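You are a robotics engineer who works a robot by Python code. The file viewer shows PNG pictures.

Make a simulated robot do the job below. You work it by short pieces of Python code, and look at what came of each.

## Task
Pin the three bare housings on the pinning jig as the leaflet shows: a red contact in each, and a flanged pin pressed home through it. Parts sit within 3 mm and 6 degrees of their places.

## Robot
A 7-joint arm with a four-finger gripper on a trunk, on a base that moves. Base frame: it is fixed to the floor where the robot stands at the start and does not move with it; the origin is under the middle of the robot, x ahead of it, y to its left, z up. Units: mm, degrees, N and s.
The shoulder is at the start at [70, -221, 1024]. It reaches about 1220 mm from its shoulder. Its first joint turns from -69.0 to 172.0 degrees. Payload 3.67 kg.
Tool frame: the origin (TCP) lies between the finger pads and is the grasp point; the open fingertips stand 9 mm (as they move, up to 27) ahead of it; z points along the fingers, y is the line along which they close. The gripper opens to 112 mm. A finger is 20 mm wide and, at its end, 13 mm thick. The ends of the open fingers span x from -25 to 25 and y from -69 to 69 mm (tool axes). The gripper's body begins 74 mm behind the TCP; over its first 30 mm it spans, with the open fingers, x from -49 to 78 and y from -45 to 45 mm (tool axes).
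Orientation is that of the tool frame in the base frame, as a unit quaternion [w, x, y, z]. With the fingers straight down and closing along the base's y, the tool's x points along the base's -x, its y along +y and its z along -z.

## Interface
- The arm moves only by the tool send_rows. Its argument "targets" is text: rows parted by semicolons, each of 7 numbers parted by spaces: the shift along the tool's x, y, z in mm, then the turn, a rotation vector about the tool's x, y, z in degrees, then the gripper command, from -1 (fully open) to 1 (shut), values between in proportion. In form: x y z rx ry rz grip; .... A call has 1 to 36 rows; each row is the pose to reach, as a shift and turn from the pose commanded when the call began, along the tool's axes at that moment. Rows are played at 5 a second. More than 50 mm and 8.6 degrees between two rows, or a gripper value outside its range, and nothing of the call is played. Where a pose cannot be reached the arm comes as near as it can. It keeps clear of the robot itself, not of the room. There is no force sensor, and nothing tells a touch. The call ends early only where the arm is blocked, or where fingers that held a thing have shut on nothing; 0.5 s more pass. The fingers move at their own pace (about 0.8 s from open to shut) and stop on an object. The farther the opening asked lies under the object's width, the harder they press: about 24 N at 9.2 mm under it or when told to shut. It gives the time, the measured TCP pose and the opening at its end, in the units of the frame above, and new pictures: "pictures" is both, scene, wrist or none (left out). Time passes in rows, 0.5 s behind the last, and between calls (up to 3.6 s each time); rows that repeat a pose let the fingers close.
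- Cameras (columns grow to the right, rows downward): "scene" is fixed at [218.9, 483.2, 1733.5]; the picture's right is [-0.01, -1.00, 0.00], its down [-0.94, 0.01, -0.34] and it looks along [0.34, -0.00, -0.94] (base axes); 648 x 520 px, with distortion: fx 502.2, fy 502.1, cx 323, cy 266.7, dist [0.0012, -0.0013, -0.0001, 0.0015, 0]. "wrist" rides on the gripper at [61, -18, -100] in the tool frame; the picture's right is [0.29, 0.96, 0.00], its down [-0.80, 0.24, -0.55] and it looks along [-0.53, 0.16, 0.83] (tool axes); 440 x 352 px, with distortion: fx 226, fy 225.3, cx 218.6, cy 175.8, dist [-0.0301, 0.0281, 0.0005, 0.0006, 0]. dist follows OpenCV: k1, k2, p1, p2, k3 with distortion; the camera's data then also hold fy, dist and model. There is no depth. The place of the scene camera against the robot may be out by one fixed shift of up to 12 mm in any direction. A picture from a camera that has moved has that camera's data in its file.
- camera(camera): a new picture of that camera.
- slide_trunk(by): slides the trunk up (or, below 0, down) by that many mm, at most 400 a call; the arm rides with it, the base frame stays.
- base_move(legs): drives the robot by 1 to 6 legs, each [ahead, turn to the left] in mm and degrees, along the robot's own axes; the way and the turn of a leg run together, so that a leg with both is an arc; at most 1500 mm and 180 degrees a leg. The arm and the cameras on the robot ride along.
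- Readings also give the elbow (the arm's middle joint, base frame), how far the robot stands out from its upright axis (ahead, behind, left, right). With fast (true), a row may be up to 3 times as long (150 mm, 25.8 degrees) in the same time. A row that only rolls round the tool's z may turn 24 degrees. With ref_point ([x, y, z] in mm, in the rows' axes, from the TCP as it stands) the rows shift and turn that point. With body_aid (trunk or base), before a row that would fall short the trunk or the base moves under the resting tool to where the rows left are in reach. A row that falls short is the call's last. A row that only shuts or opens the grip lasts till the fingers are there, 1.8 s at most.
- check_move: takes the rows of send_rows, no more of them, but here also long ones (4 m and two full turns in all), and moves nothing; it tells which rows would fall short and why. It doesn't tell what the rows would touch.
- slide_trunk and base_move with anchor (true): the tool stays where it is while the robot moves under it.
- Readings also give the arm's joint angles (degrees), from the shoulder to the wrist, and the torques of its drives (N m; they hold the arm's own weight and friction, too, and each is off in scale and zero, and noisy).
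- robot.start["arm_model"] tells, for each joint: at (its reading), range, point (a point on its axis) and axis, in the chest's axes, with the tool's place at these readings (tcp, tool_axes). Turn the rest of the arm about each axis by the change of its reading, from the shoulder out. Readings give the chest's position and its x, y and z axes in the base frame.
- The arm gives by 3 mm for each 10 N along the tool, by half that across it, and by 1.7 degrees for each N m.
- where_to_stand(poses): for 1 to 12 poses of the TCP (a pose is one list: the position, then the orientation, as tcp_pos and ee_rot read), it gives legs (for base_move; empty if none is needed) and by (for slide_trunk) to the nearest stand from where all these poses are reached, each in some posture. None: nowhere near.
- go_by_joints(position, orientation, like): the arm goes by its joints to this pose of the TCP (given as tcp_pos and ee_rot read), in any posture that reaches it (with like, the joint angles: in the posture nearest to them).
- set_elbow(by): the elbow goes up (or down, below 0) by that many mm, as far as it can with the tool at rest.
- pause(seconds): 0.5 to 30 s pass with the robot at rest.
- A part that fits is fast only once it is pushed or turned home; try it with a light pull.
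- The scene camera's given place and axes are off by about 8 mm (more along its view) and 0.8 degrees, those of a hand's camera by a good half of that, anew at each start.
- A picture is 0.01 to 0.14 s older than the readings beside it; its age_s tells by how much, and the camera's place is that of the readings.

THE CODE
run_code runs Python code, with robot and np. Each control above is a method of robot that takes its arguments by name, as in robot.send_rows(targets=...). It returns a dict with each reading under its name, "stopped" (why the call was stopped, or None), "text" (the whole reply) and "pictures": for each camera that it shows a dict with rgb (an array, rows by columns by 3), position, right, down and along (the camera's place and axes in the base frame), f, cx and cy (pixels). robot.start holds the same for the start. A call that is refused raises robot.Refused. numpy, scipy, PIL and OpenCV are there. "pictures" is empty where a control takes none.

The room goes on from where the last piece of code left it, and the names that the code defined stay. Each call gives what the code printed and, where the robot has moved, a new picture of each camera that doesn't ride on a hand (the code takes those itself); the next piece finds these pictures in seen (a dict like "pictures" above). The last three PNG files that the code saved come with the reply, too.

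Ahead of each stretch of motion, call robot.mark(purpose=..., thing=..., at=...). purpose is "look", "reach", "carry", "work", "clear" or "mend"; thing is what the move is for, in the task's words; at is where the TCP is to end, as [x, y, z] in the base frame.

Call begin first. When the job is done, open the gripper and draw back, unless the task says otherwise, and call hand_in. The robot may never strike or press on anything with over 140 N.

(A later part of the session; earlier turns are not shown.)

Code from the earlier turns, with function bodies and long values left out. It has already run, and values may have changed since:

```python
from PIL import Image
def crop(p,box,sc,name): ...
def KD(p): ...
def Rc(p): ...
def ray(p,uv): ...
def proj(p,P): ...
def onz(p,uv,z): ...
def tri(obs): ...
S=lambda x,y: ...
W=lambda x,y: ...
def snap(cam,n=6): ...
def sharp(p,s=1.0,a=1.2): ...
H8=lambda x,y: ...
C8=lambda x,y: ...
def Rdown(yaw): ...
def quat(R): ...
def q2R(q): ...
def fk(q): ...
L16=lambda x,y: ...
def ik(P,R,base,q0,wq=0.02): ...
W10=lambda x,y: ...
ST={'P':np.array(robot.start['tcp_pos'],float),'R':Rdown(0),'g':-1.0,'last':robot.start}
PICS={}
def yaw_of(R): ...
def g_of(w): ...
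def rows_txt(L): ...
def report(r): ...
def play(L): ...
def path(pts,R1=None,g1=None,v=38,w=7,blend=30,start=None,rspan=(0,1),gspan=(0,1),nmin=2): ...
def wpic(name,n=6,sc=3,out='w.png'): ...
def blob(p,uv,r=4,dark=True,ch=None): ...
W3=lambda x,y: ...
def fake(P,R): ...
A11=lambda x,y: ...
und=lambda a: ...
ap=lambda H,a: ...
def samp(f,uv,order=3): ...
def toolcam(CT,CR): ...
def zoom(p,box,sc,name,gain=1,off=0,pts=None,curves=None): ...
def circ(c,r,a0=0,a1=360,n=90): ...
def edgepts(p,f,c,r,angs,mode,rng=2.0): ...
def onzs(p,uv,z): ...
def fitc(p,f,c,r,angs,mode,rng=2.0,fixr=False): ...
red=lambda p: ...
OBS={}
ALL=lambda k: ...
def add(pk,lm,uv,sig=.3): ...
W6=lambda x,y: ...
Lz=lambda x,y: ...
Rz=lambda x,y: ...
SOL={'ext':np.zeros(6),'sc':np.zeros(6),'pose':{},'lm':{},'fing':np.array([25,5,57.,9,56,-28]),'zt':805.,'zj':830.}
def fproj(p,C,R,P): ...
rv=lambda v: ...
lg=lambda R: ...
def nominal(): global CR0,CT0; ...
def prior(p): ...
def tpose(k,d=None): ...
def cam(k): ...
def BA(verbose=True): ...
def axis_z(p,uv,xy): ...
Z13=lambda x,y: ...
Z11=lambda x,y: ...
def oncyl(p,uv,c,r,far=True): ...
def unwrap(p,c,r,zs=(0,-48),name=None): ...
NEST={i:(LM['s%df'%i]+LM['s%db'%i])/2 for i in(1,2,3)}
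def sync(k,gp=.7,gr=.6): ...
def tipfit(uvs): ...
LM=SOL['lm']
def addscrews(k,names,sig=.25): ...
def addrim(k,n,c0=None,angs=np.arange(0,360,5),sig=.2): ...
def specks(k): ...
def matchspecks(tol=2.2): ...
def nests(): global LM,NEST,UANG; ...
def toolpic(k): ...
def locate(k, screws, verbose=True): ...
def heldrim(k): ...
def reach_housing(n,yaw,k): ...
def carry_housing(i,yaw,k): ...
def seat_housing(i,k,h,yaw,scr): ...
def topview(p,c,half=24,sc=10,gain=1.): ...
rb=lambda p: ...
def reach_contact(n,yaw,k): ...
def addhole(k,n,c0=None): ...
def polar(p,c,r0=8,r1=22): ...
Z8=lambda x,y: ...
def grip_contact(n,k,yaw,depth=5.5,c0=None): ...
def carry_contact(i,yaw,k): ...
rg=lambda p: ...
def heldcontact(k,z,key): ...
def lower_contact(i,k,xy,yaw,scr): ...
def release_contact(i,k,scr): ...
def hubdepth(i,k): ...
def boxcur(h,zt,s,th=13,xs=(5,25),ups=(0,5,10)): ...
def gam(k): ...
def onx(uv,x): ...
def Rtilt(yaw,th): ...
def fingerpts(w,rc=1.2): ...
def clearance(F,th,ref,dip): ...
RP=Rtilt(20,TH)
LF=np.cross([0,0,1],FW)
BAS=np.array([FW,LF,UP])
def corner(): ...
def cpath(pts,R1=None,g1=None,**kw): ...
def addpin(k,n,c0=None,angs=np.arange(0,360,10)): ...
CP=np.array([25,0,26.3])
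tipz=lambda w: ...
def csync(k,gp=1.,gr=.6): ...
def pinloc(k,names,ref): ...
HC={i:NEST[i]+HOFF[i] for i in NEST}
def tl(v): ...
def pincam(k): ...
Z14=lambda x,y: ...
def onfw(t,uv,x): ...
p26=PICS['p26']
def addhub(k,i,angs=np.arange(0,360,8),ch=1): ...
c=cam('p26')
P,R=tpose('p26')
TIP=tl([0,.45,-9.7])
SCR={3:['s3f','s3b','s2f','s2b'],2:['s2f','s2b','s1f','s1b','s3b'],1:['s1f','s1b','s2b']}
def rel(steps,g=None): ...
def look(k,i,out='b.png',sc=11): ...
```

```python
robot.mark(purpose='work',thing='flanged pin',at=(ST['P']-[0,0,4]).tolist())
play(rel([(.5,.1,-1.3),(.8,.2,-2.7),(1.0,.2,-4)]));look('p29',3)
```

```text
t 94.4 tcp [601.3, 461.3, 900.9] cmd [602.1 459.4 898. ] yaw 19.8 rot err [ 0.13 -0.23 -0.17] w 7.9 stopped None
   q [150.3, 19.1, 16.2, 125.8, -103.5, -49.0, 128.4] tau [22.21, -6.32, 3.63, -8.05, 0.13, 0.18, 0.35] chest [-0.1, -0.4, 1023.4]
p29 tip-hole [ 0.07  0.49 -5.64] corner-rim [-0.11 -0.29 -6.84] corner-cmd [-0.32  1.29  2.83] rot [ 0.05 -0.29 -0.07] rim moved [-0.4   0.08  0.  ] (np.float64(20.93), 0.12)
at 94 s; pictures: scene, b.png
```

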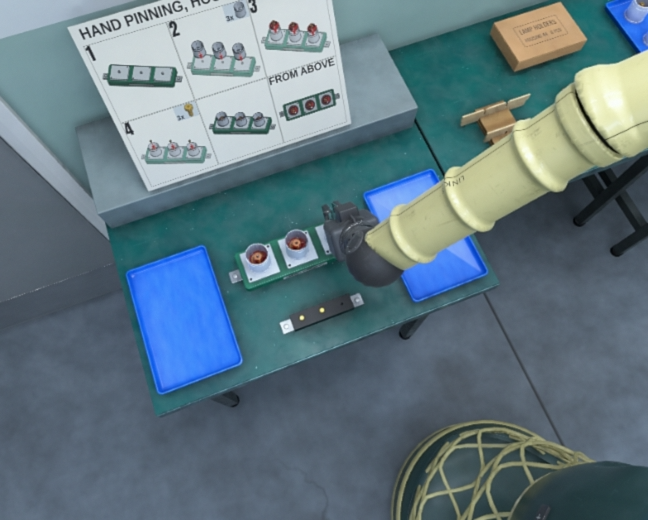

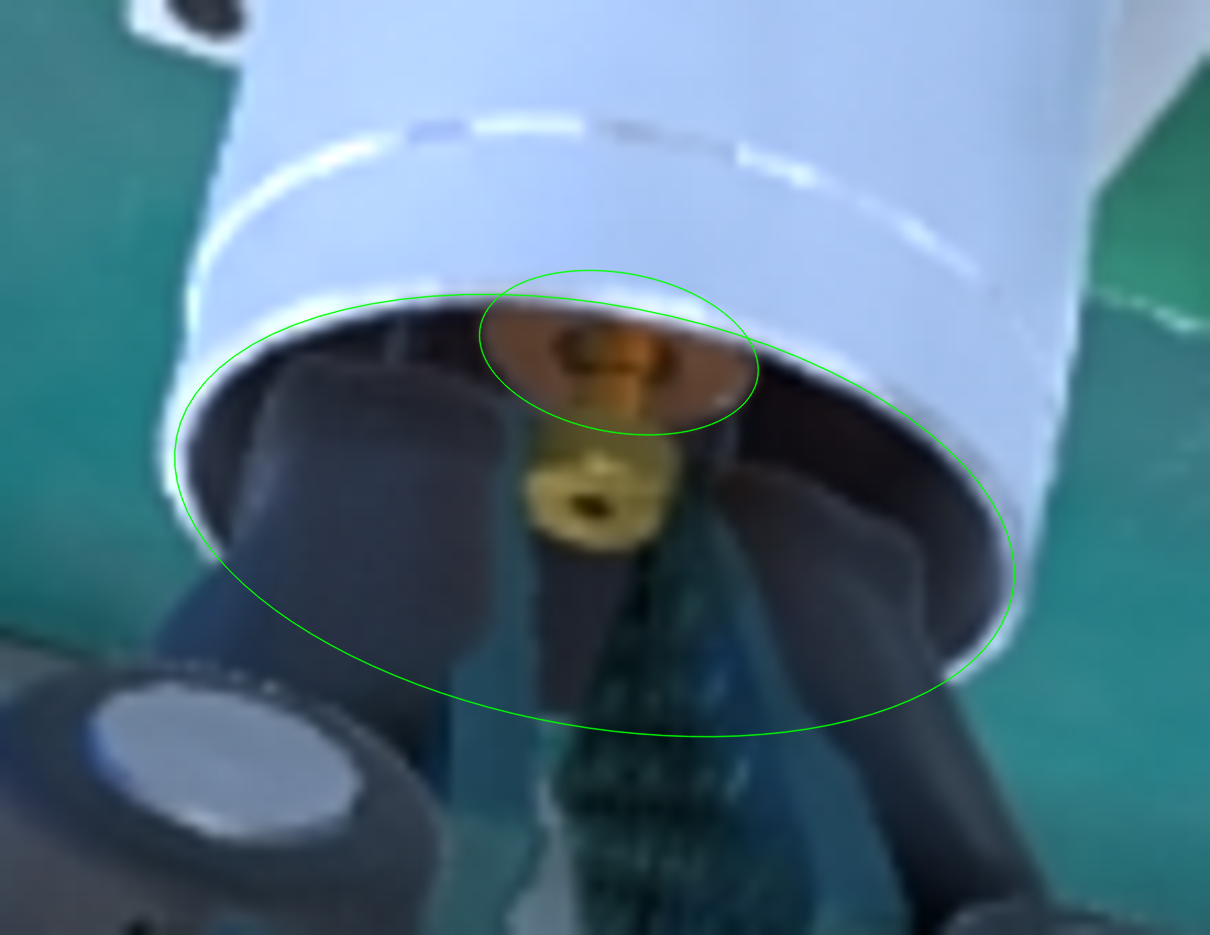

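```python
robot.mark(purpose='work',thing='flanged pin',at=(ST['P']-[0,0,5.5]).tolist())
play(rel([(.1,0,-1.4),(.2,0,-2.8),(.3,0,-4.2),(.3,0,-5.5)]));look('p30',3)
```

```text
t 95.5 tcp [602.0, 460.2, 896.6] cmd [602.4 459.5 892.5] yaw 19.8 rot err [ 0.13 -0.23 -0.17] w 7.9 stopped None
   q [149.9, 19.1, 16.1, 125.8, -104.0, -48.9, 128.9] tau [20.96, -6.4, 3.08, -7.89, 0.23, 0.3, 0.43] chest [-0.3, -0.6, 1023.4]
p30 tip-hole [ 0.7   0.62 -9.59] corner-rim [  0.51  -0.16 -10.79] corner-cmd [-0.    1.42  4.38] rot [ 0.05 -0.34 -0.  ] rim moved [-0.6   0.04  0.  ] (np.float64(20.82), 0.12)
at 95 s; pictures: scene, b.png
```

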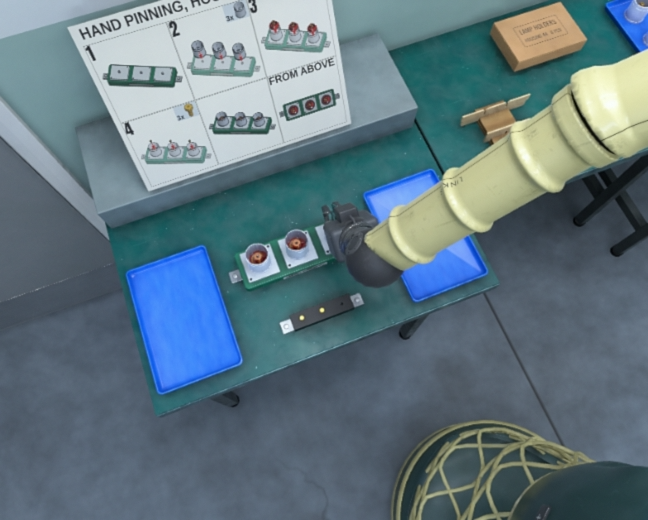

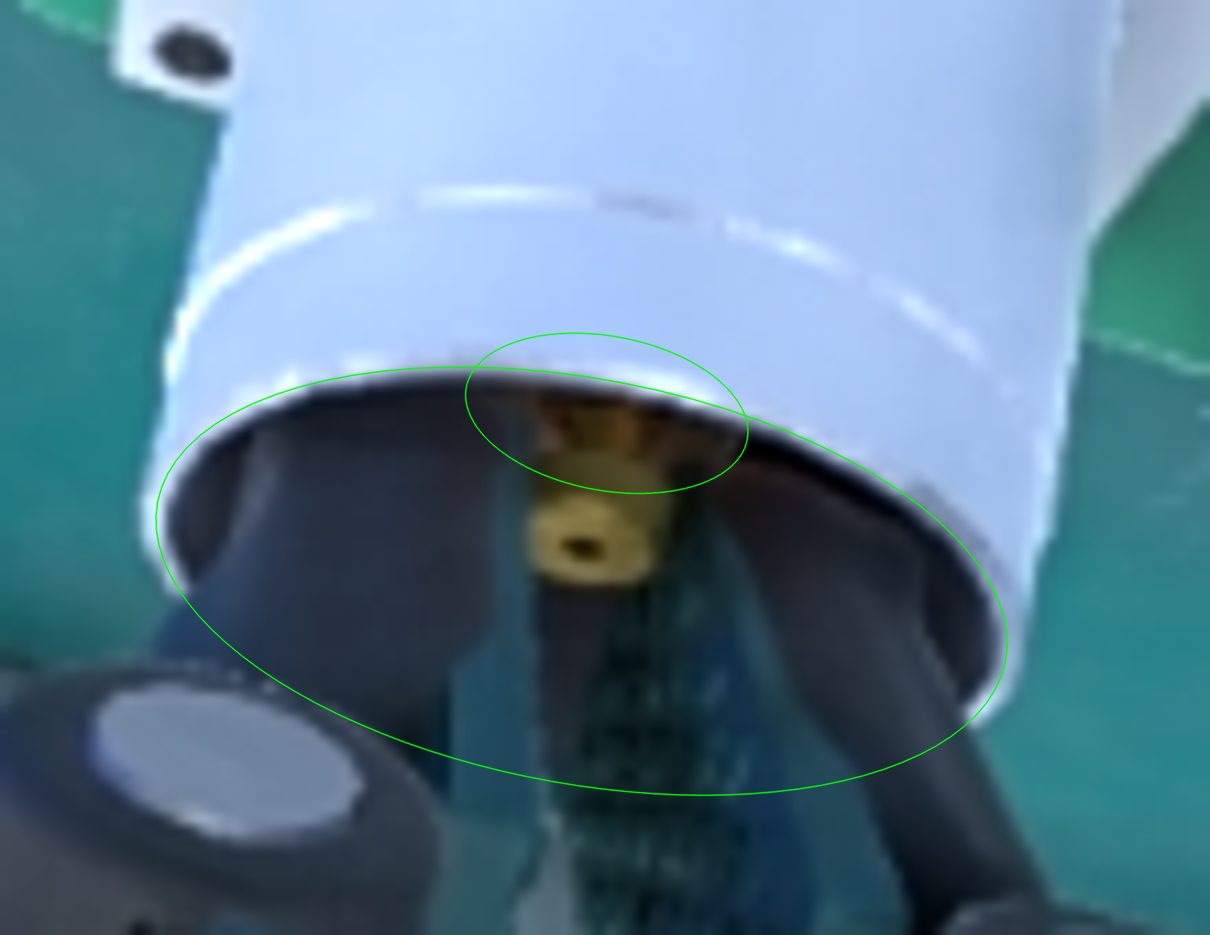

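```python
robot.mark(purpose='work',thing='flanged pin',at=(ST['P']+[0,0,13.2]).tolist())
play(rel([(-.5,0,3),(-.8,0,5.2),(-.8,0,5.2,11),(-.7,0,9,11),(-.5,0,13.2,11),(-.5,0,13.2,11),(-.5,0,13.2,0)]));look('p31',3)
def pintop(k,i,h0):
    c=cam(k);ax=(LM['K%d'%i]+LM['O%d'%i])/2;ax[2]=LM['K%d'%i][2]+h0
    f=c['f32'][...,1]-.6*c['f32'][...,2]
    q=fitc(c,f,ax,3.9,np.arange(0,360,10),'down',2.0);d=axis_z(c,proj(c,q[0])[0],ax)-LM['K%d'%i];print('pin top above hub',BAS@d,q[1:3]);return d[2]
pintop('p31',3,6.7)
```

```text
t 97.5 tcp [600.9, 460.6, 904.6] cmd [601.9 459.3 905.7] yaw 20.1 rot err [ 0.05 -0.24  0.04] w 0.1 stopped None
   q [150.9, 19.0, 16.1, 125.7, -102.7, -48.8, 127.5] tau [26.65, -5.65, 4.78, -13.24, -0.86, -0.39, 0.37] chest [0.2, -0.2, 1023.4]
p31 tip-hole [ 0.83  0.41 -1.29] corner-rim [ 0.66 -0.37 -2.49] corner-cmd [ 0.65  1.21 -0.52] rot [ 0.02 -0.23  0.02] rim moved [-0.24 -0.16  0.  ] (np.float64(20.84), 0.06)
pin top above hub [0.06 0.22 7.11] (np.float64(4.11), 0.18)
at 98 s; pictures: scene, b.png
```

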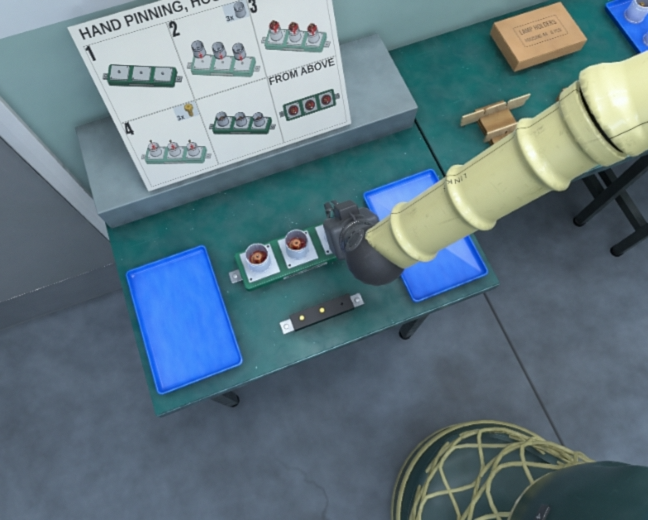

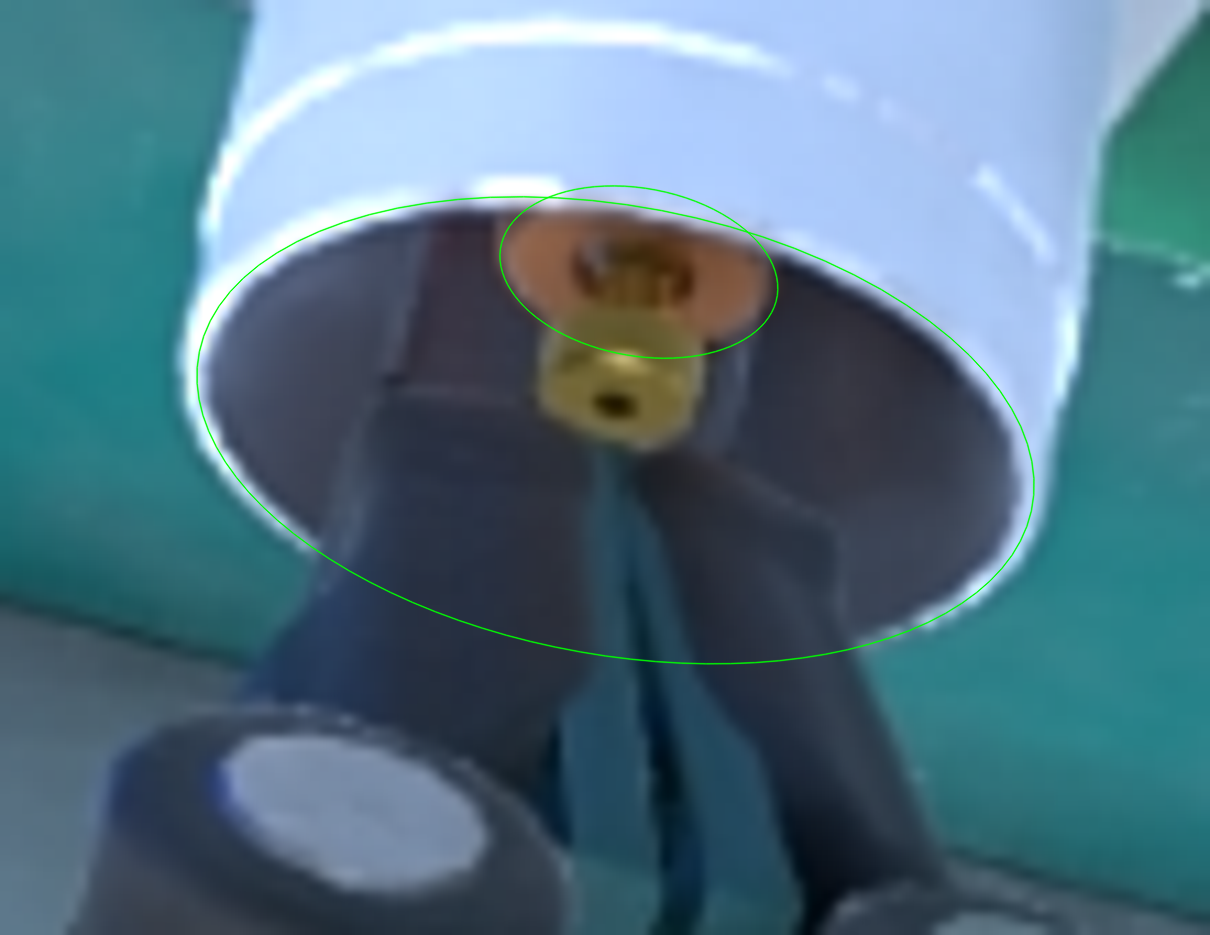

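```python
robot.mark(purpose='work',thing='flanged pin',at=(ST['P']-[0,0,6.5]).tolist())
play(rel([(0,.1,-3),(.7,.2,-6),(1.2,.2,-9),(1.5,.2,-11.5),(1.8,.2,-13.7),(2.1,.2,-15.3)]));look('p32',3)
```

```text
t 98.8 tcp [602.6, 460.9, 898.1] cmd [603.8 460.2 890.4] yaw 19.9 rot err [ 0.22 -0.36 -0.02] w 0.1 stopped None
   q [150.1, 18.9, 15.9, 125.7, -103.9, -48.7, 128.8] tau [16.52, -6.18, 2.0, -3.53, 0.91, 1.05, 0.31] chest [0.1, -0.7, 1023.1]
p32 tip-hole [ 0.75  0.24 -7.82] corner-rim [ 0.55 -0.56 -9.03] corner-cmd [-1.56  0.82  8.25] rot [ 0.13 -0.36  0.08] rim moved [-0.36 -0.07  0.  ] (np.float64(20.87), 0.13)
at 99 s; pictures: scene, b.png
```

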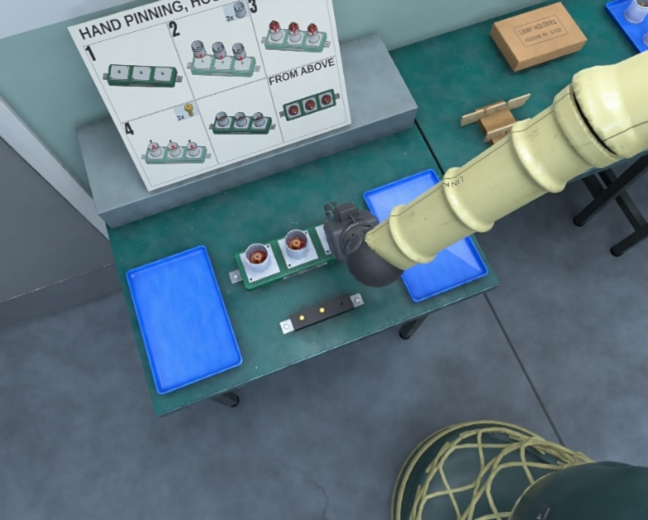

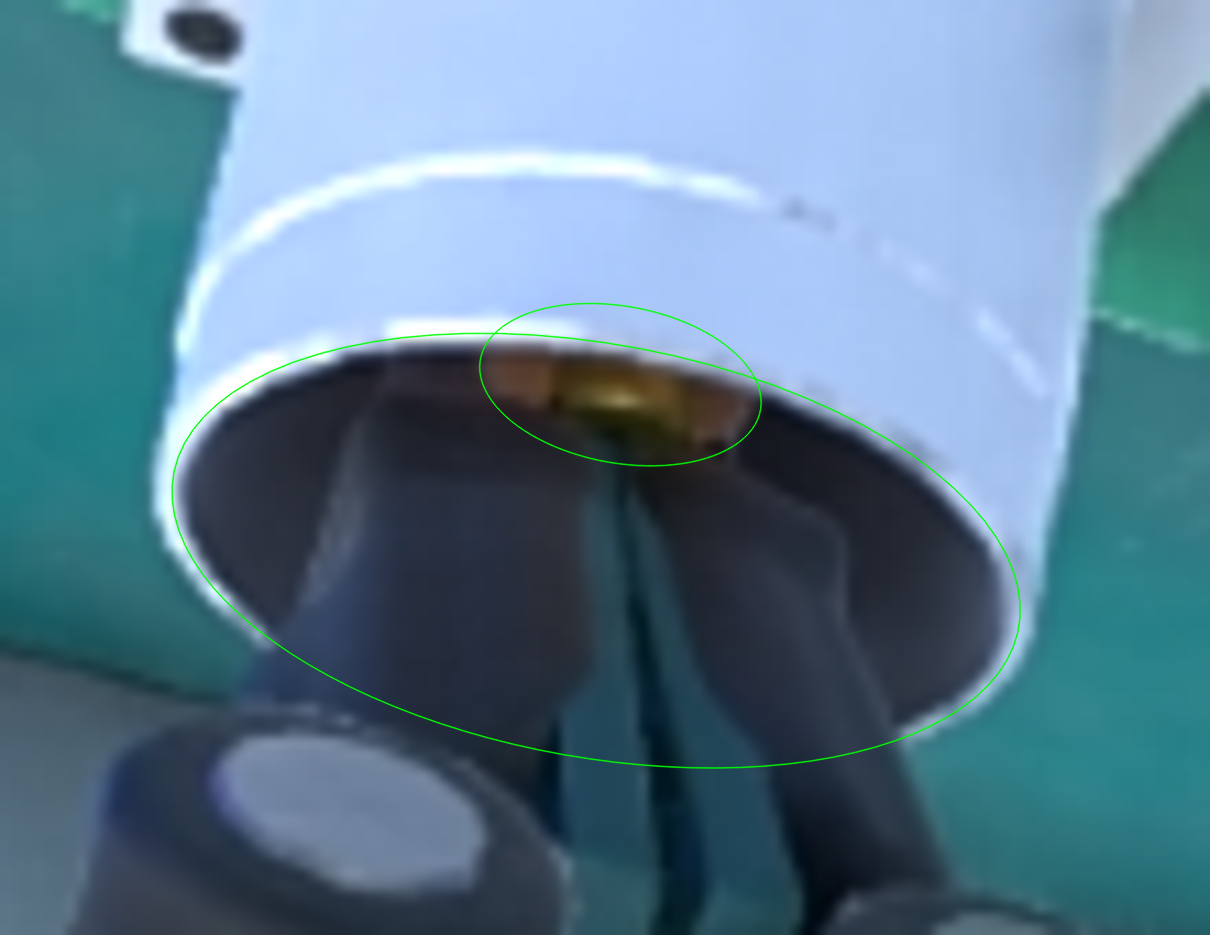

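```python
robot.mark(purpose='work',thing='flanged pin',at=(ST['P']+[0,0,7.6]).tolist())
play(rel([(-1.2,0,4.5),(-2.5,-.1,9.6),(-2.5,-.1,9.6,11),(-2.9,-.1,7.6,11)]));look('p33',3);pintop('p33',3,3)
```

```text
t 100.3 tcp [600.8, 460.0, 898.7] cmd [601.1 459.1 898. ] yaw 19.9 rot err [ 0.19 -0.21 -0.03] w 10.8 stopped None
   q [150.3, 18.7, 16.0, 125.9, -103.7, -48.6, 128.8] tau [26.6, -6.35, 4.56, -12.88, -0.92, -0.41, 0.33] chest [0.4, 0.5, 1023.5]
p33 tip-hole [-0.22  0.68 -8.35] corner-rim [-0.4  -0.11 -9.56] corner-cmd [0.39 1.37 0.12] rot [ 0.07 -0.28 -0.02] rim moved [-0.67 -0.04  0.  ] (np.float64(20.85), 0.3)
pin top above hub [0.03 0.36 3.  ] (np.float64(3.77), 0.12)
at 100 s; pictures: scene, b.png
```

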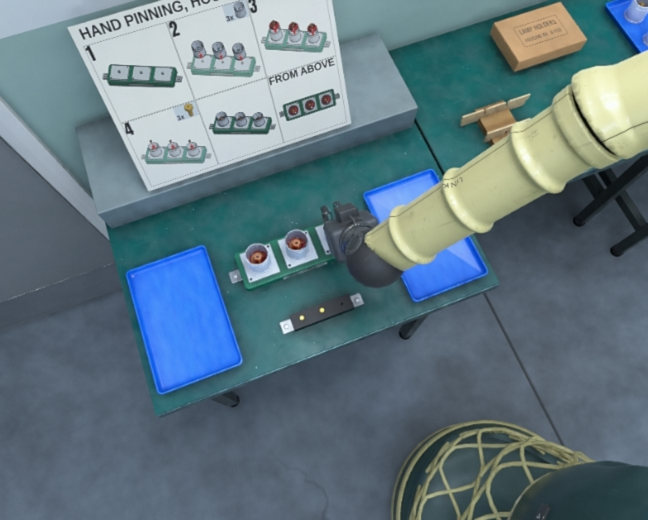

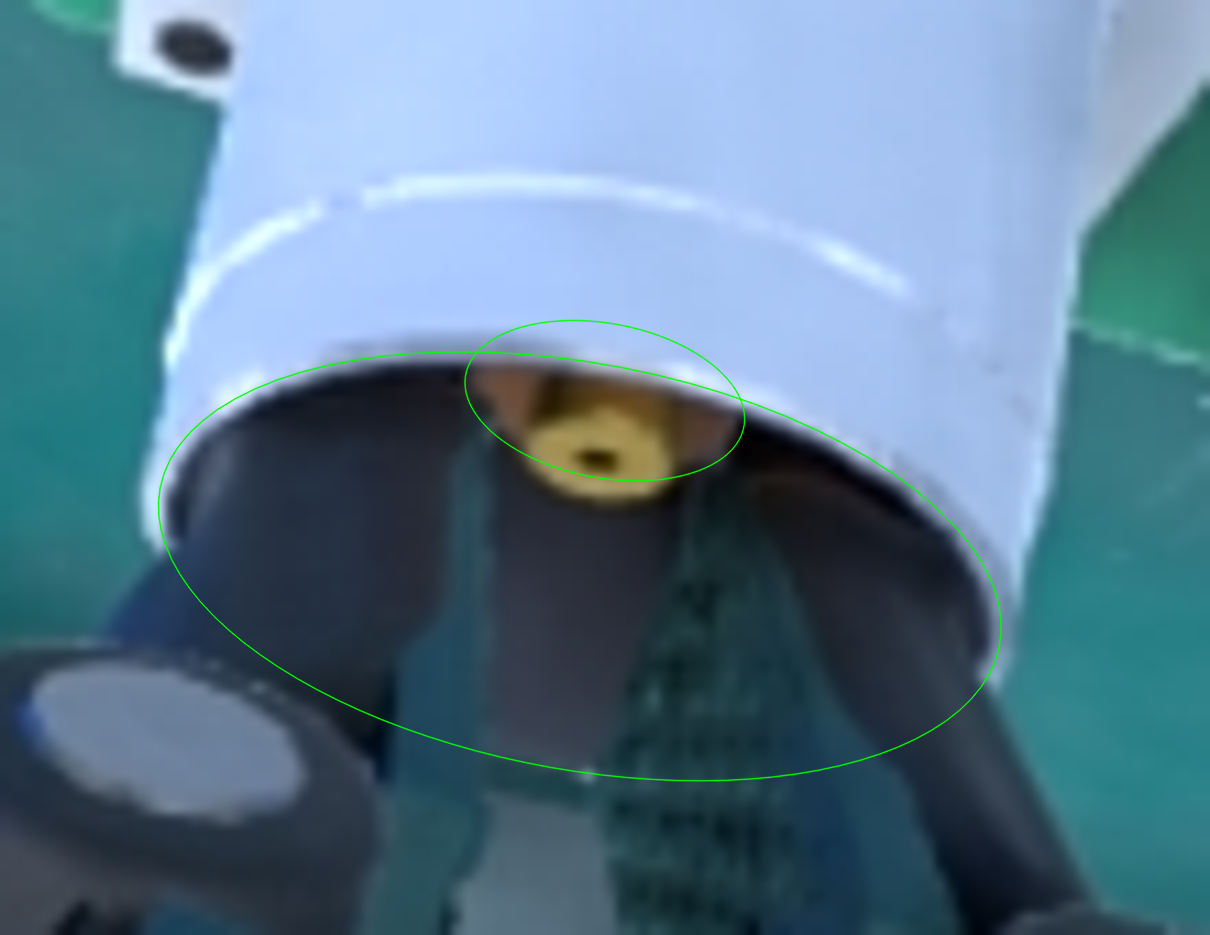

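```python
robot.mark(purpose='work',thing='flanged pin',at=(ST['P']+[0,0,1.8]).tolist())
play(rel([(.3,-.2,-.7,11),(.3,-.2,-.7,4.5),(.3,-.2,1.8,4.5)]));look('p34',3);pintop('p34',3,5)
```

```text
t 101.6 tcp [600.8, 460.8, 900.9] cmd [601.5 459.  899.8] yaw 20.0 rot err [ 0.24 -0.1   0.12] w 4.3 stopped None
   q [150.5, 18.8, 15.9, 125.9, -103.4, -48.5, 128.5] tau [27.11, -5.03, 3.24, -13.36, -0.68, -0.45, 0.31] chest [0.3, 0.4, 1023.6]
p34 tip-hole [-0.39  0.39 -6.69] corner-rim [-0.56 -0.4  -7.89] corner-cmd [-0.07  1.27 -0.02] rot [ 0.11 -0.2  -0.07] rim moved [1.11 0.02 0.  ] (np.float64(20.84), 0.37)
pin top above hub [0.05 0.24 3.82] (np.float64(2.98), 0.56)
at 102 s; pictures: scene, b.png
```

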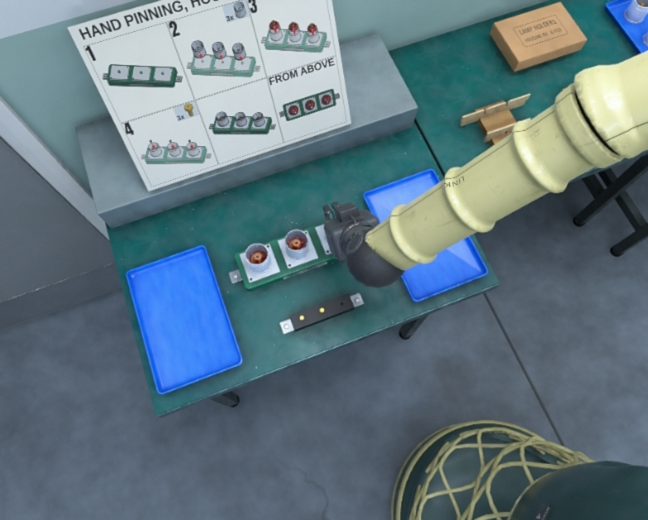

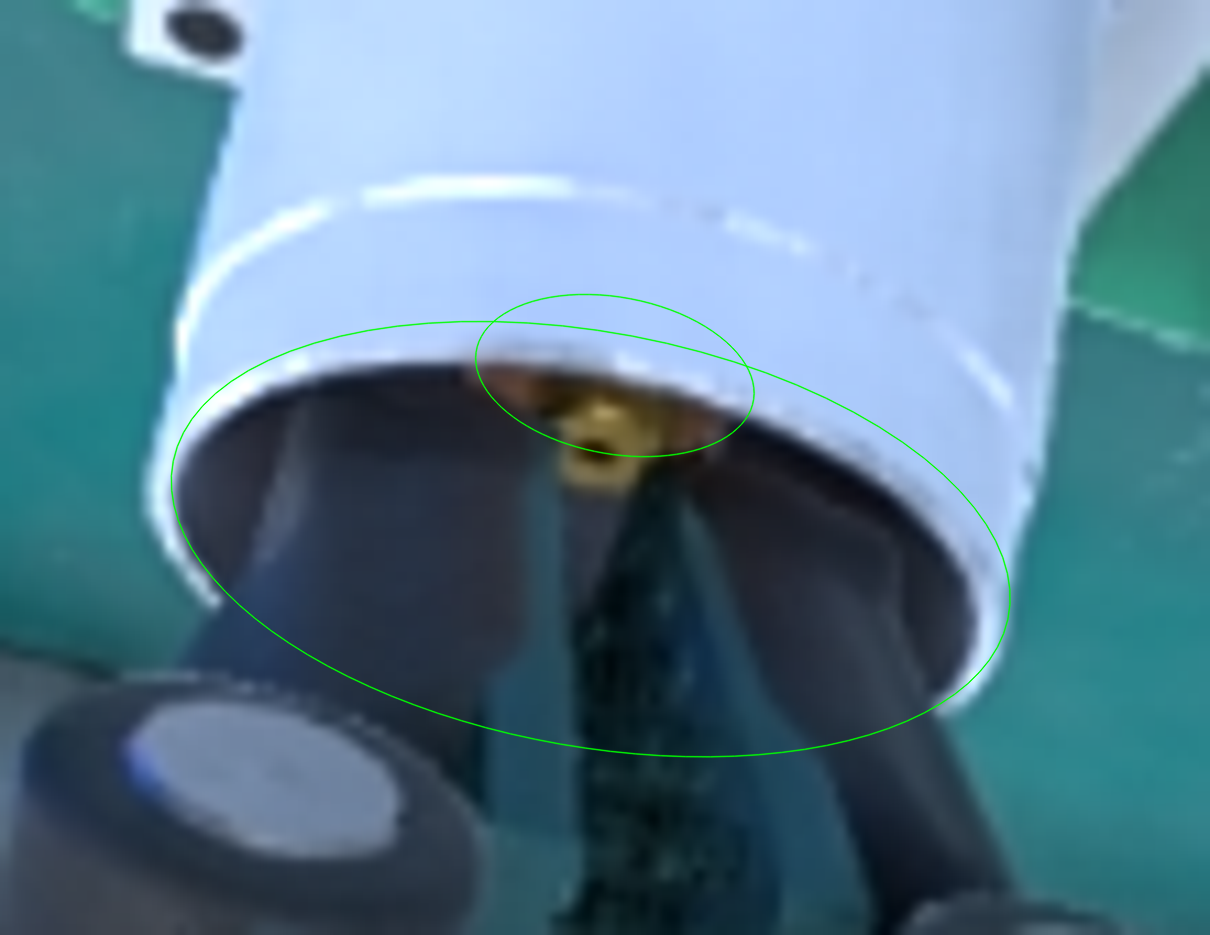

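```python
p=wpic('p34b',n=12,out=None);print(p['age_s'],np.abs(p['f32']-PICS['p34']['f32']).mean())
ims=[]
for k in('p33','p34'):
    c=cam(k);O=LM['O3'];ims.append(zoom(gam(k),(180,15,295,145),6,None,1.3,50,curves=[proj(c,circ(O-[0,0,43.9],22.6,110,290)),proj(c,circ(O,20.85,110,290))]))
    print(k,[fitc(c,red(c),O-[0,0,d],r,np.arange(135,270,3),'ridge',3,True)[:3] for d,r in[(0,20.85),(7,21.8),(41.5,22.4)]],O)
Image.fromarray(np.hstack(ims)).save('a.png');zoom(gam('p34b'),(215,100,255,130),28,'b.png',1.5,40)
```

```text
0.019 0.7280173898071626
p33 [(array([594.75, 457.24, 874.78]), 20.85, 0.74), (array([599.52, 460.05, 863.91]), 21.8, 0.07), (array([599.61, 460.05, 831.12]), 22.4, 0.06)] [599.85 460.21 871.43]
p34 [(array([588.5 , 454.07, 881.13]), 20.85, 0.4), (array([601.47, 460.41, 864.31]), 21.8, 0.08), (array([599.82, 459.97, 832.88]), 22.4, 0.06)] [599.85 460.21 871.43]
at 102 s; pictures: a.png, b.png
```

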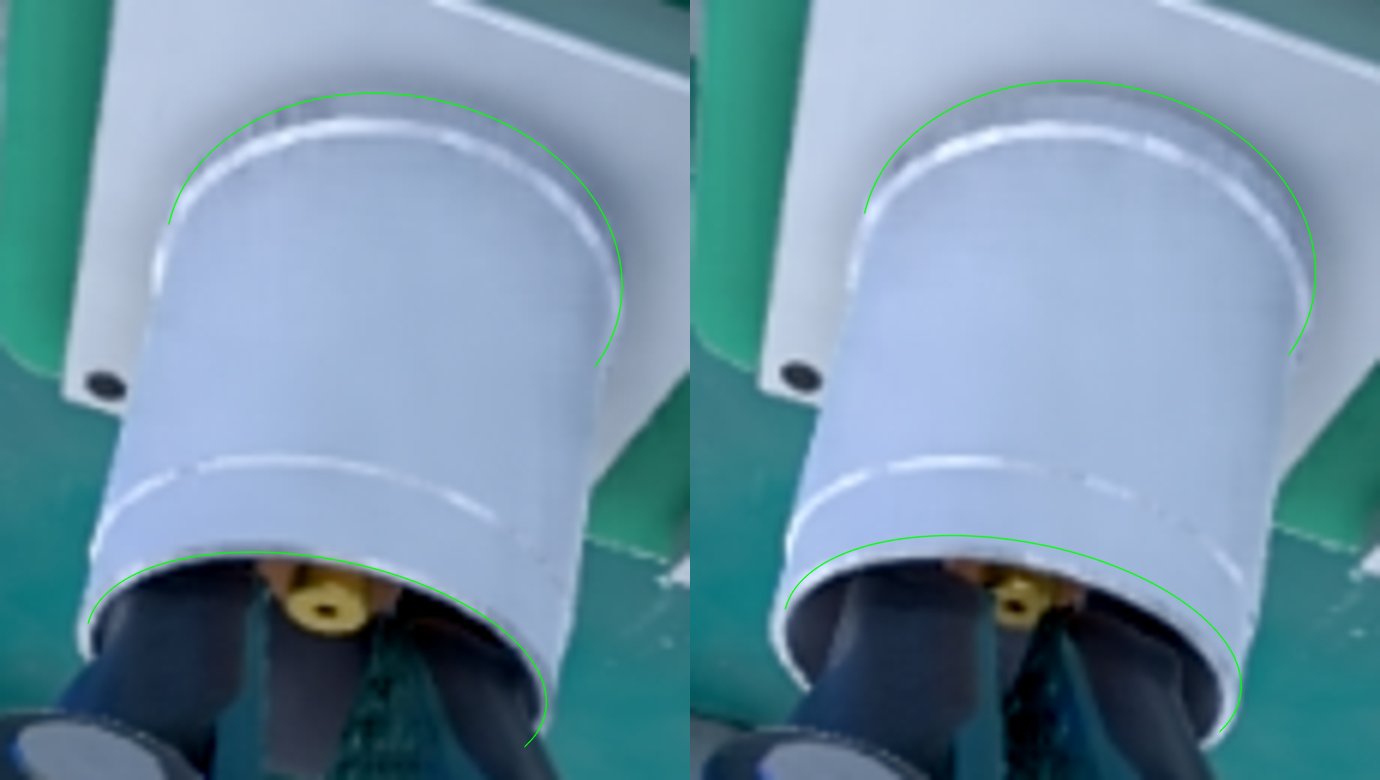

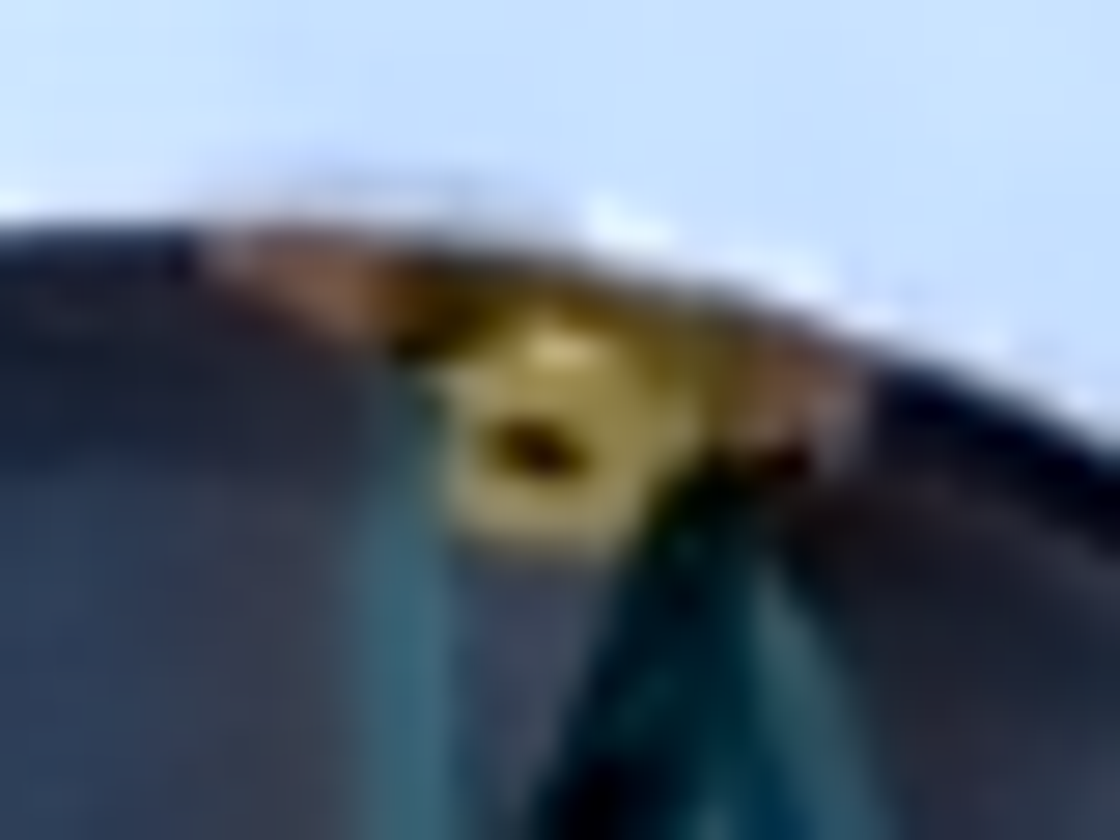

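```python
robot.mark(purpose='mend',thing='flanged pin',at=(ST['P']-[0,0,3]).tolist())
play(rel([(0,0,0,10.5),(.8,.2,-1,10.5),(.8,.2,-3.1,10.5)]));look('p35',3,'a.png',8);pintop('p35',3,3)
```

```text
t 102.7 tcp [602.2, 460.3, 899.0] cmd [602.2 459.5 896.7] yaw 20.0 rot err [ 0.12 -0.01  0.09] w 9.8 stopped None
   q [150.2, 18.8, 15.8, 125.8, -103.7, -48.4, 128.7] tau [27.35, -6.44, 4.87, -12.53, -0.88, -0.45, 0.35] chest [0.4, 0.5, 1023.5]
p35 tip-hole [ 1.18  0.61 -9.32] corner-rim [  1.01  -0.18 -10.53] corner-cmd [0.71 1.29 0.45] rot [ 0.08 -0.18 -0.  ] rim moved [-0.02 -0.03  0.  ] (np.float64(20.85), 0.32)
pin top above hub [0.04 0.3  3.25] (np.float64(3.88), 0.12)
at 103 s; pictures: scene, a.png
```

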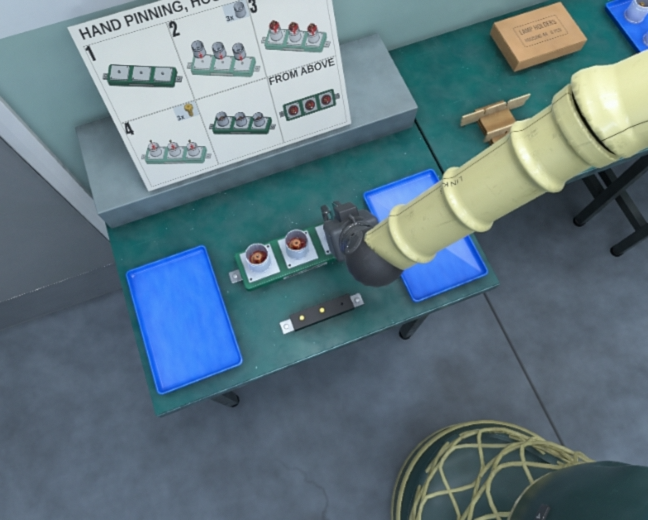

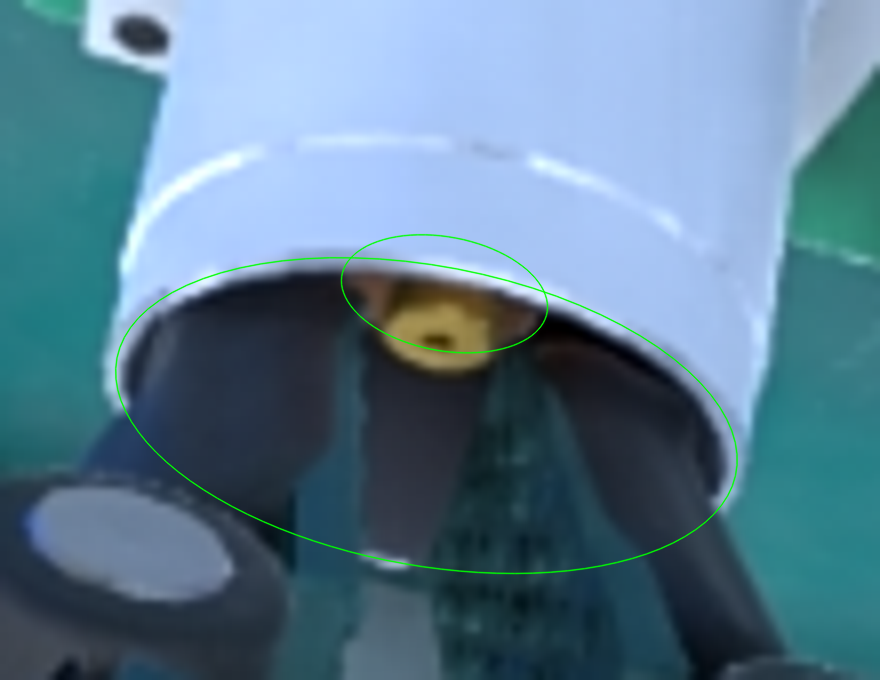

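```python
robot.mark(purpose='work',thing='flanged pin',at=(ST['P']+[0,0,3]).tolist())
play(rel([(-.3,0,0,10.5),(-.3,0,0,5)]))
def foot(k,i):
    c=cam(k);O=LM['O%d'%i];print(' step,foot',[BAS@(fitc(c,red(c),O-[0,0,d],r,np.arange(135,270,3),'ridge',3.5,True)[0]-O+[0,0,d]) for d,r in[(7.5,21.8),(40.3,22.4)]])
if ST['last']['grip_width']>7:
    play(rel([(0,0,1.5),(0,0,2.8)]))
look('p36',3);pintop('p36',3,5);foot('p36',3)
```

```text
t 103.8 tcp [601.2, 460.2, 896.6] cmd [601.9 459.4 896.7] yaw 19.8 rot err [ 0.3  -0.2   0.01] w 7.9 stopped None
   q [150.1, 19.3, 16.1, 125.9, -104.0, -48.8, 128.8] tau [25.38, -6.52, 3.6, -11.36, -0.45, -0.44, 0.32] chest [0.2, 0.3, 1023.7]
t 104.4 tcp [601.5, 460.2, 897.0] cmd [601.9 459.4 899.5] yaw 19.9 rot err [ 0.16 -0.   -0.01] w 7.9 stopped None
   q [150.2, 19.3, 16.1, 125.9, -103.8, -48.8, 128.6] tau [26.82, -5.98, 4.75, -13.31, -0.75, -0.5, 0.31] chest [0.4, 0.4, 1023.6]
p36 tip-hole [ 0.45  0.   -8.67] corner-rim [ 0.3  -0.8  -9.88] corner-cmd [ 0.3   0.68 -1.7 ] rot [ 0.18 -0.05  0.06] rim moved [ 1.13 -0.32  0.  ] (np.float64(21.27), 0.28)
pin top above hub [ 0.18 -0.43  4.01] (np.float64(3.7), 0.12)
 step,foot [array([ 0.43, -0.91,  0.53]), array([-0.99, -0.52,  2.13])]
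at 104 s; pictures: scene, b.png
```

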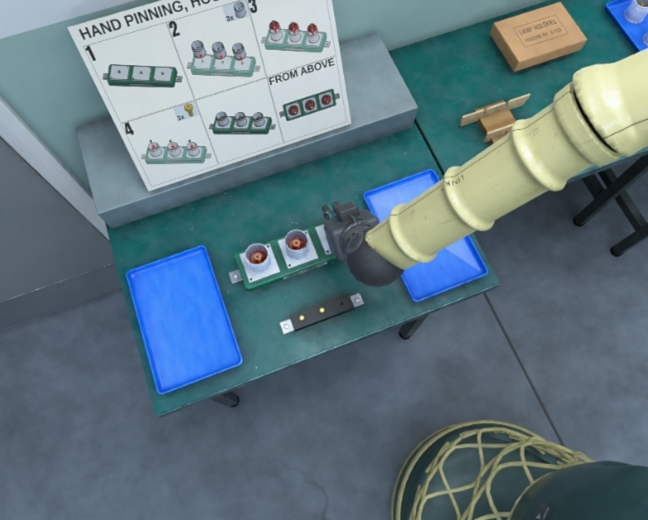

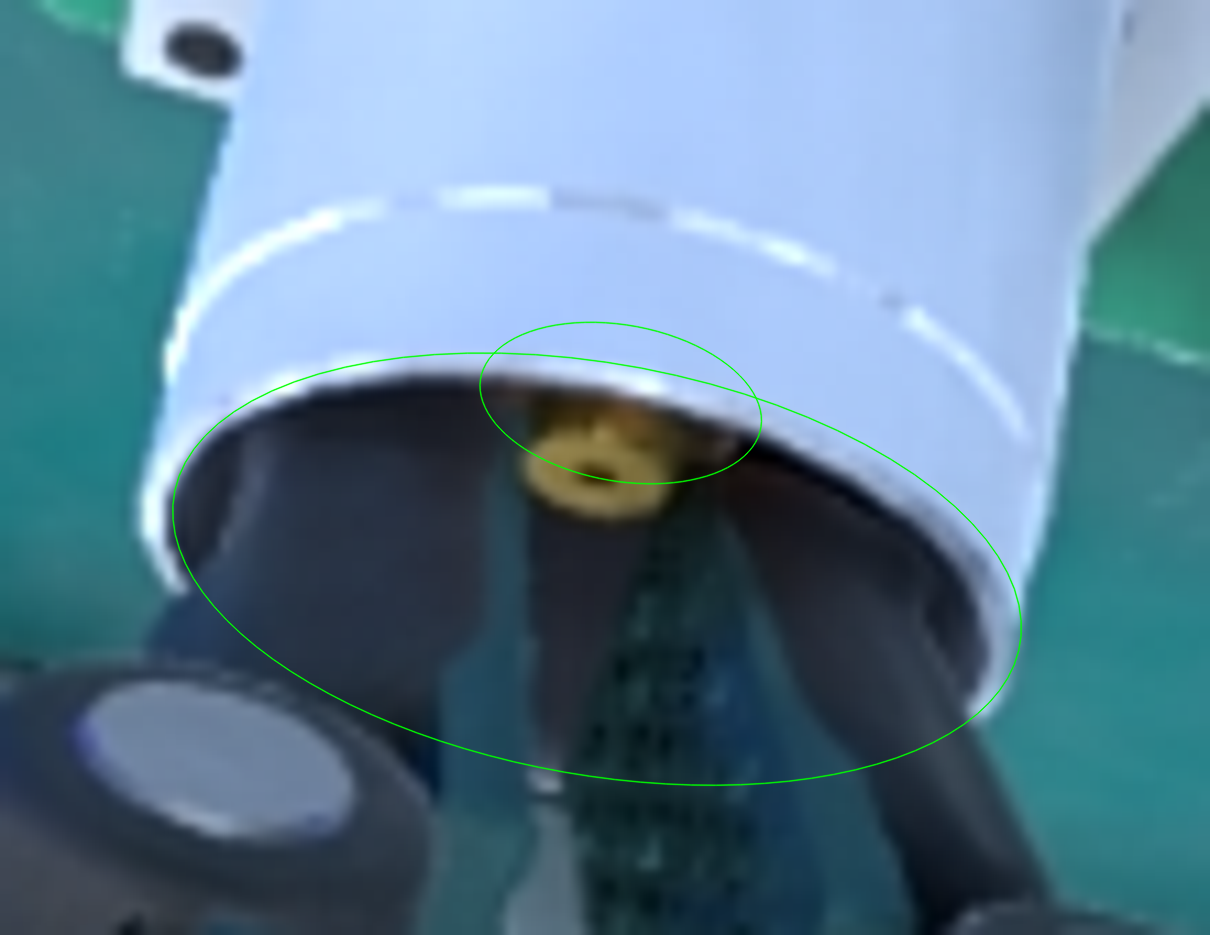

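```python
robot.mark(purpose='clear',thing='flanged pin',at=(ST['P']+[0,0,14]).tolist())
play(rel([(0,.4,-1.4),(0,.4,-1.4,10.5),(0,.4,-1.4,10.5),(0,.4,3,10.5),(0,.4,14,10.5)]))
look('p37',3,'a.png',8);pintop('p37',3,3);foot('p37',3);csync('p37',.7)
def reach_pin(n,k,names):
    T=LM[n]+[0,0,6]
    robot.mark(purpose='reach',thing='flanged pin',at=(T-[0,0,10.3]-RP@CP).tolist())
    play(cpath([np.r_[corner()[:2],892],np.r_[T[:2],875],T],RP,g_of(17),v=32,blend=25,gspan=(.2,.7)))
    p=wpic(k,n=12,sc=2);return pinloc(k,names,n)
e=reach_pin('pin2','p38',['pin1','pin2'])
```

```text
t 105.9 tcp [601.7, 461.0, 912.5] cmd [601.7 459.8 913.5] yaw 19.8 rot err [0.26 0.02 0.03] w 10.4 stopped None
   q [151.7, 19.3, 16.2, 125.6, -101.6, -48.7, 126.4] tau [26.43, -7.61, 4.69, -13.62, -0.93, -0.42, 0.4] chest [0.4, 0.4, 1023.7]
p37 tip-hole [0.35 0.87 6.51] corner-rim [0.2  0.05 5.31] corner-cmd [ 0.2   1.13 -0.52] rot [ 0.27 -0.08  0.  ] rim moved [ 0.19 -0.11  0.  ] (np.float64(20.81), 0.07)
pin top above hub [0.07 0.16 3.16] (np.float64(3.97), 0.17)
 step,foot [array([ 0.91,  0.06, -0.65]), array([ 0.81, -0.07, -0.59])]
csync [ 0.2   1.13 -0.52] [0.28 0.02 0.  ]
t 108.0 tcp [452.4, 488.4, 867.5] cmd [451.9 488.2 867.7] yaw 20.2 rot err [-0.18 -0.17 -0.03] w 17.4 stopped None
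   q [146.3, 6.4, 27.8, 128.8, -97.1, -53.2, 141.7] tau [27.46, 5.16, 3.54, -10.71, -0.62, -0.43, 0.32] chest [0.2, 0.5, 1023.7]
  pin1 (array([436.76, 524.68, 825.39]), np.float64(4.1), 0.12)
  pin2 (array([450.95, 487.22, 825.41]), np.float64(4.08), 0.09)
 pose p38 6 marks [451.9  488.79 867.36] vs cmd [-0.04  0.56 -0.3 ] [-0.14 -0.11  0.08]
corner-pin [0.19 0.44 5.7 ]
at 108 s; pictures: scene, a.png, w.png
```

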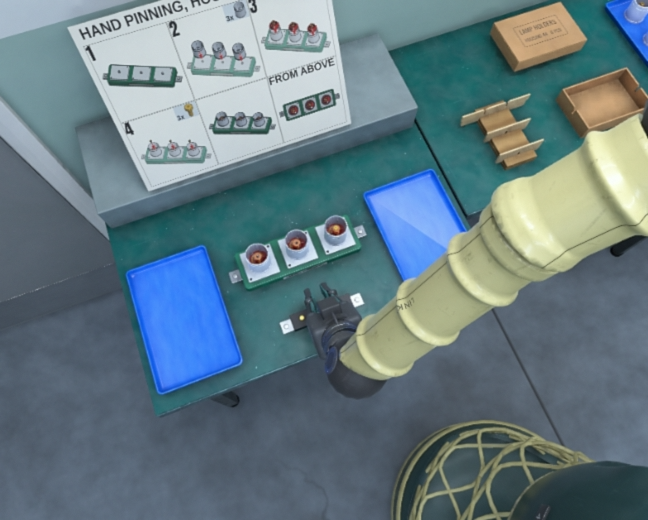

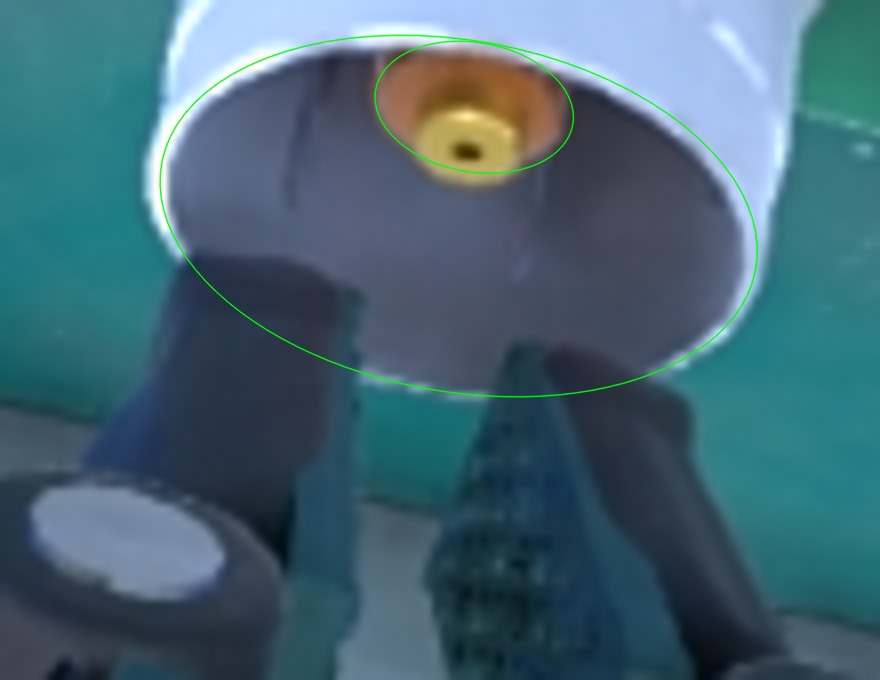

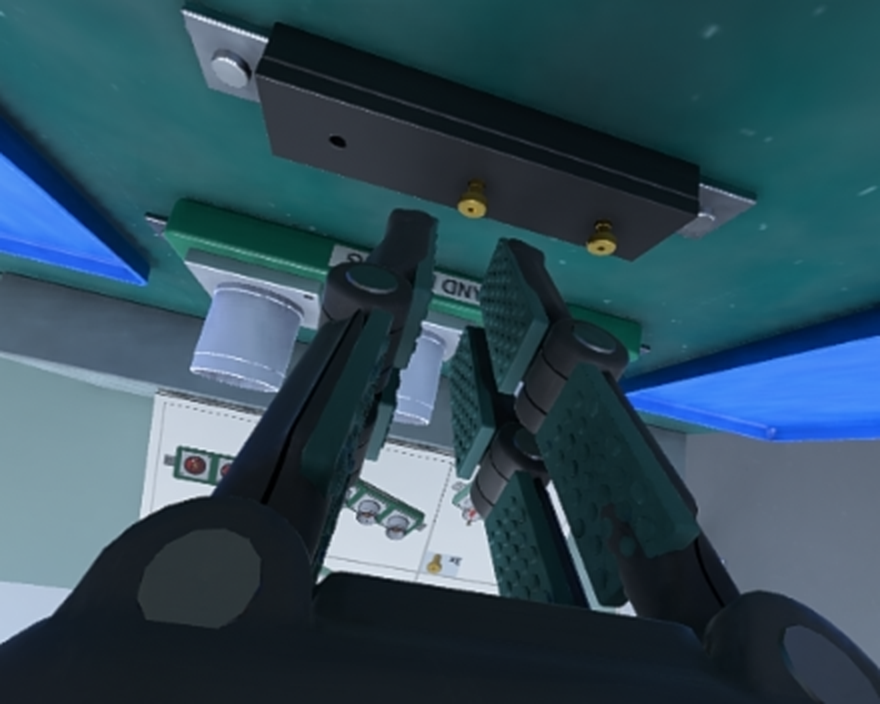

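```python
def take_pin(n,k,names,e):
    d=np.array([.1,-.2,-4.3])-e
    play(rel([d*[.8,.8,.35],d*[1,1,.8],d]))
    p=wpic(k,n=12,out=None);zoom(p,(195,85,265,145),10,'a.png',1.6);e=pinloc(k,names,n)
    if np.linalg.norm(e-[.1,-.2,-4.3])>1: return None
    play(rel([(0,0,0,2.5)]))
    if not 7<ST['last']['grip_width']<9: return None
    wpic(k+'b',n=12,out=None);return e
e2=take_pin('pin2','p39',['pin1','pin2'],e)
def carry_pin(i,k):
    T=np.r_[LM['K%d'%i][:2],LM['O%d'%i][2]+2.5]-.45*LF
    robot.mark(purpose='carry',thing='flanged pin',at=(T-[0,0,9]-RP@CP).tolist())
    L=rel([(0,0,2.5),(0,0,8)]);c0=corner()+[0,0,8]
    L+=[(P-R@CP,R,g) for P,R,g in path([np.r_[c0[:2],897],np.r_[T[:2],897],T],RP,start=(c0,ST['R'],ST['g']),v=30,blend=20)]
    play(L);return look(k,i)
if e2 is not None:
    P,R=carry_pin(2,'p40');crop(PICS['p40'],(0,0,440,352),2,'w.png')
```

```text
t 108.9 tcp [453.3, 488.6, 857.9] cmd [452.1 487.6 857.7] yaw 20.1 rot err [-0.23  0.08 -0.04] w 17.4 stopped None
   q [145.4, 6.1, 27.4, 128.9, -98.4, -53.0, 143.2] tau [27.68, 3.82, 3.46, -10.28, -0.73, -0.53, 0.35] chest [0.3, 0.4, 1023.7]
  pin1 (array([437.46, 526.12, 825.39]), np.float64(4.19), 0.13)
  pin2 (array([451.74, 488.43, 825.41]), np.float64(3.97), 0.12)
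 pose p39 3 marks [452.81 487.44 856.92] vs cmd [ 0.73 -0.15 -0.74] [-0.17  0.08  0.03]
corner-pin [ 0.46 -1.12 -4.73]
at 109 s; pictures: scene, a.png
```

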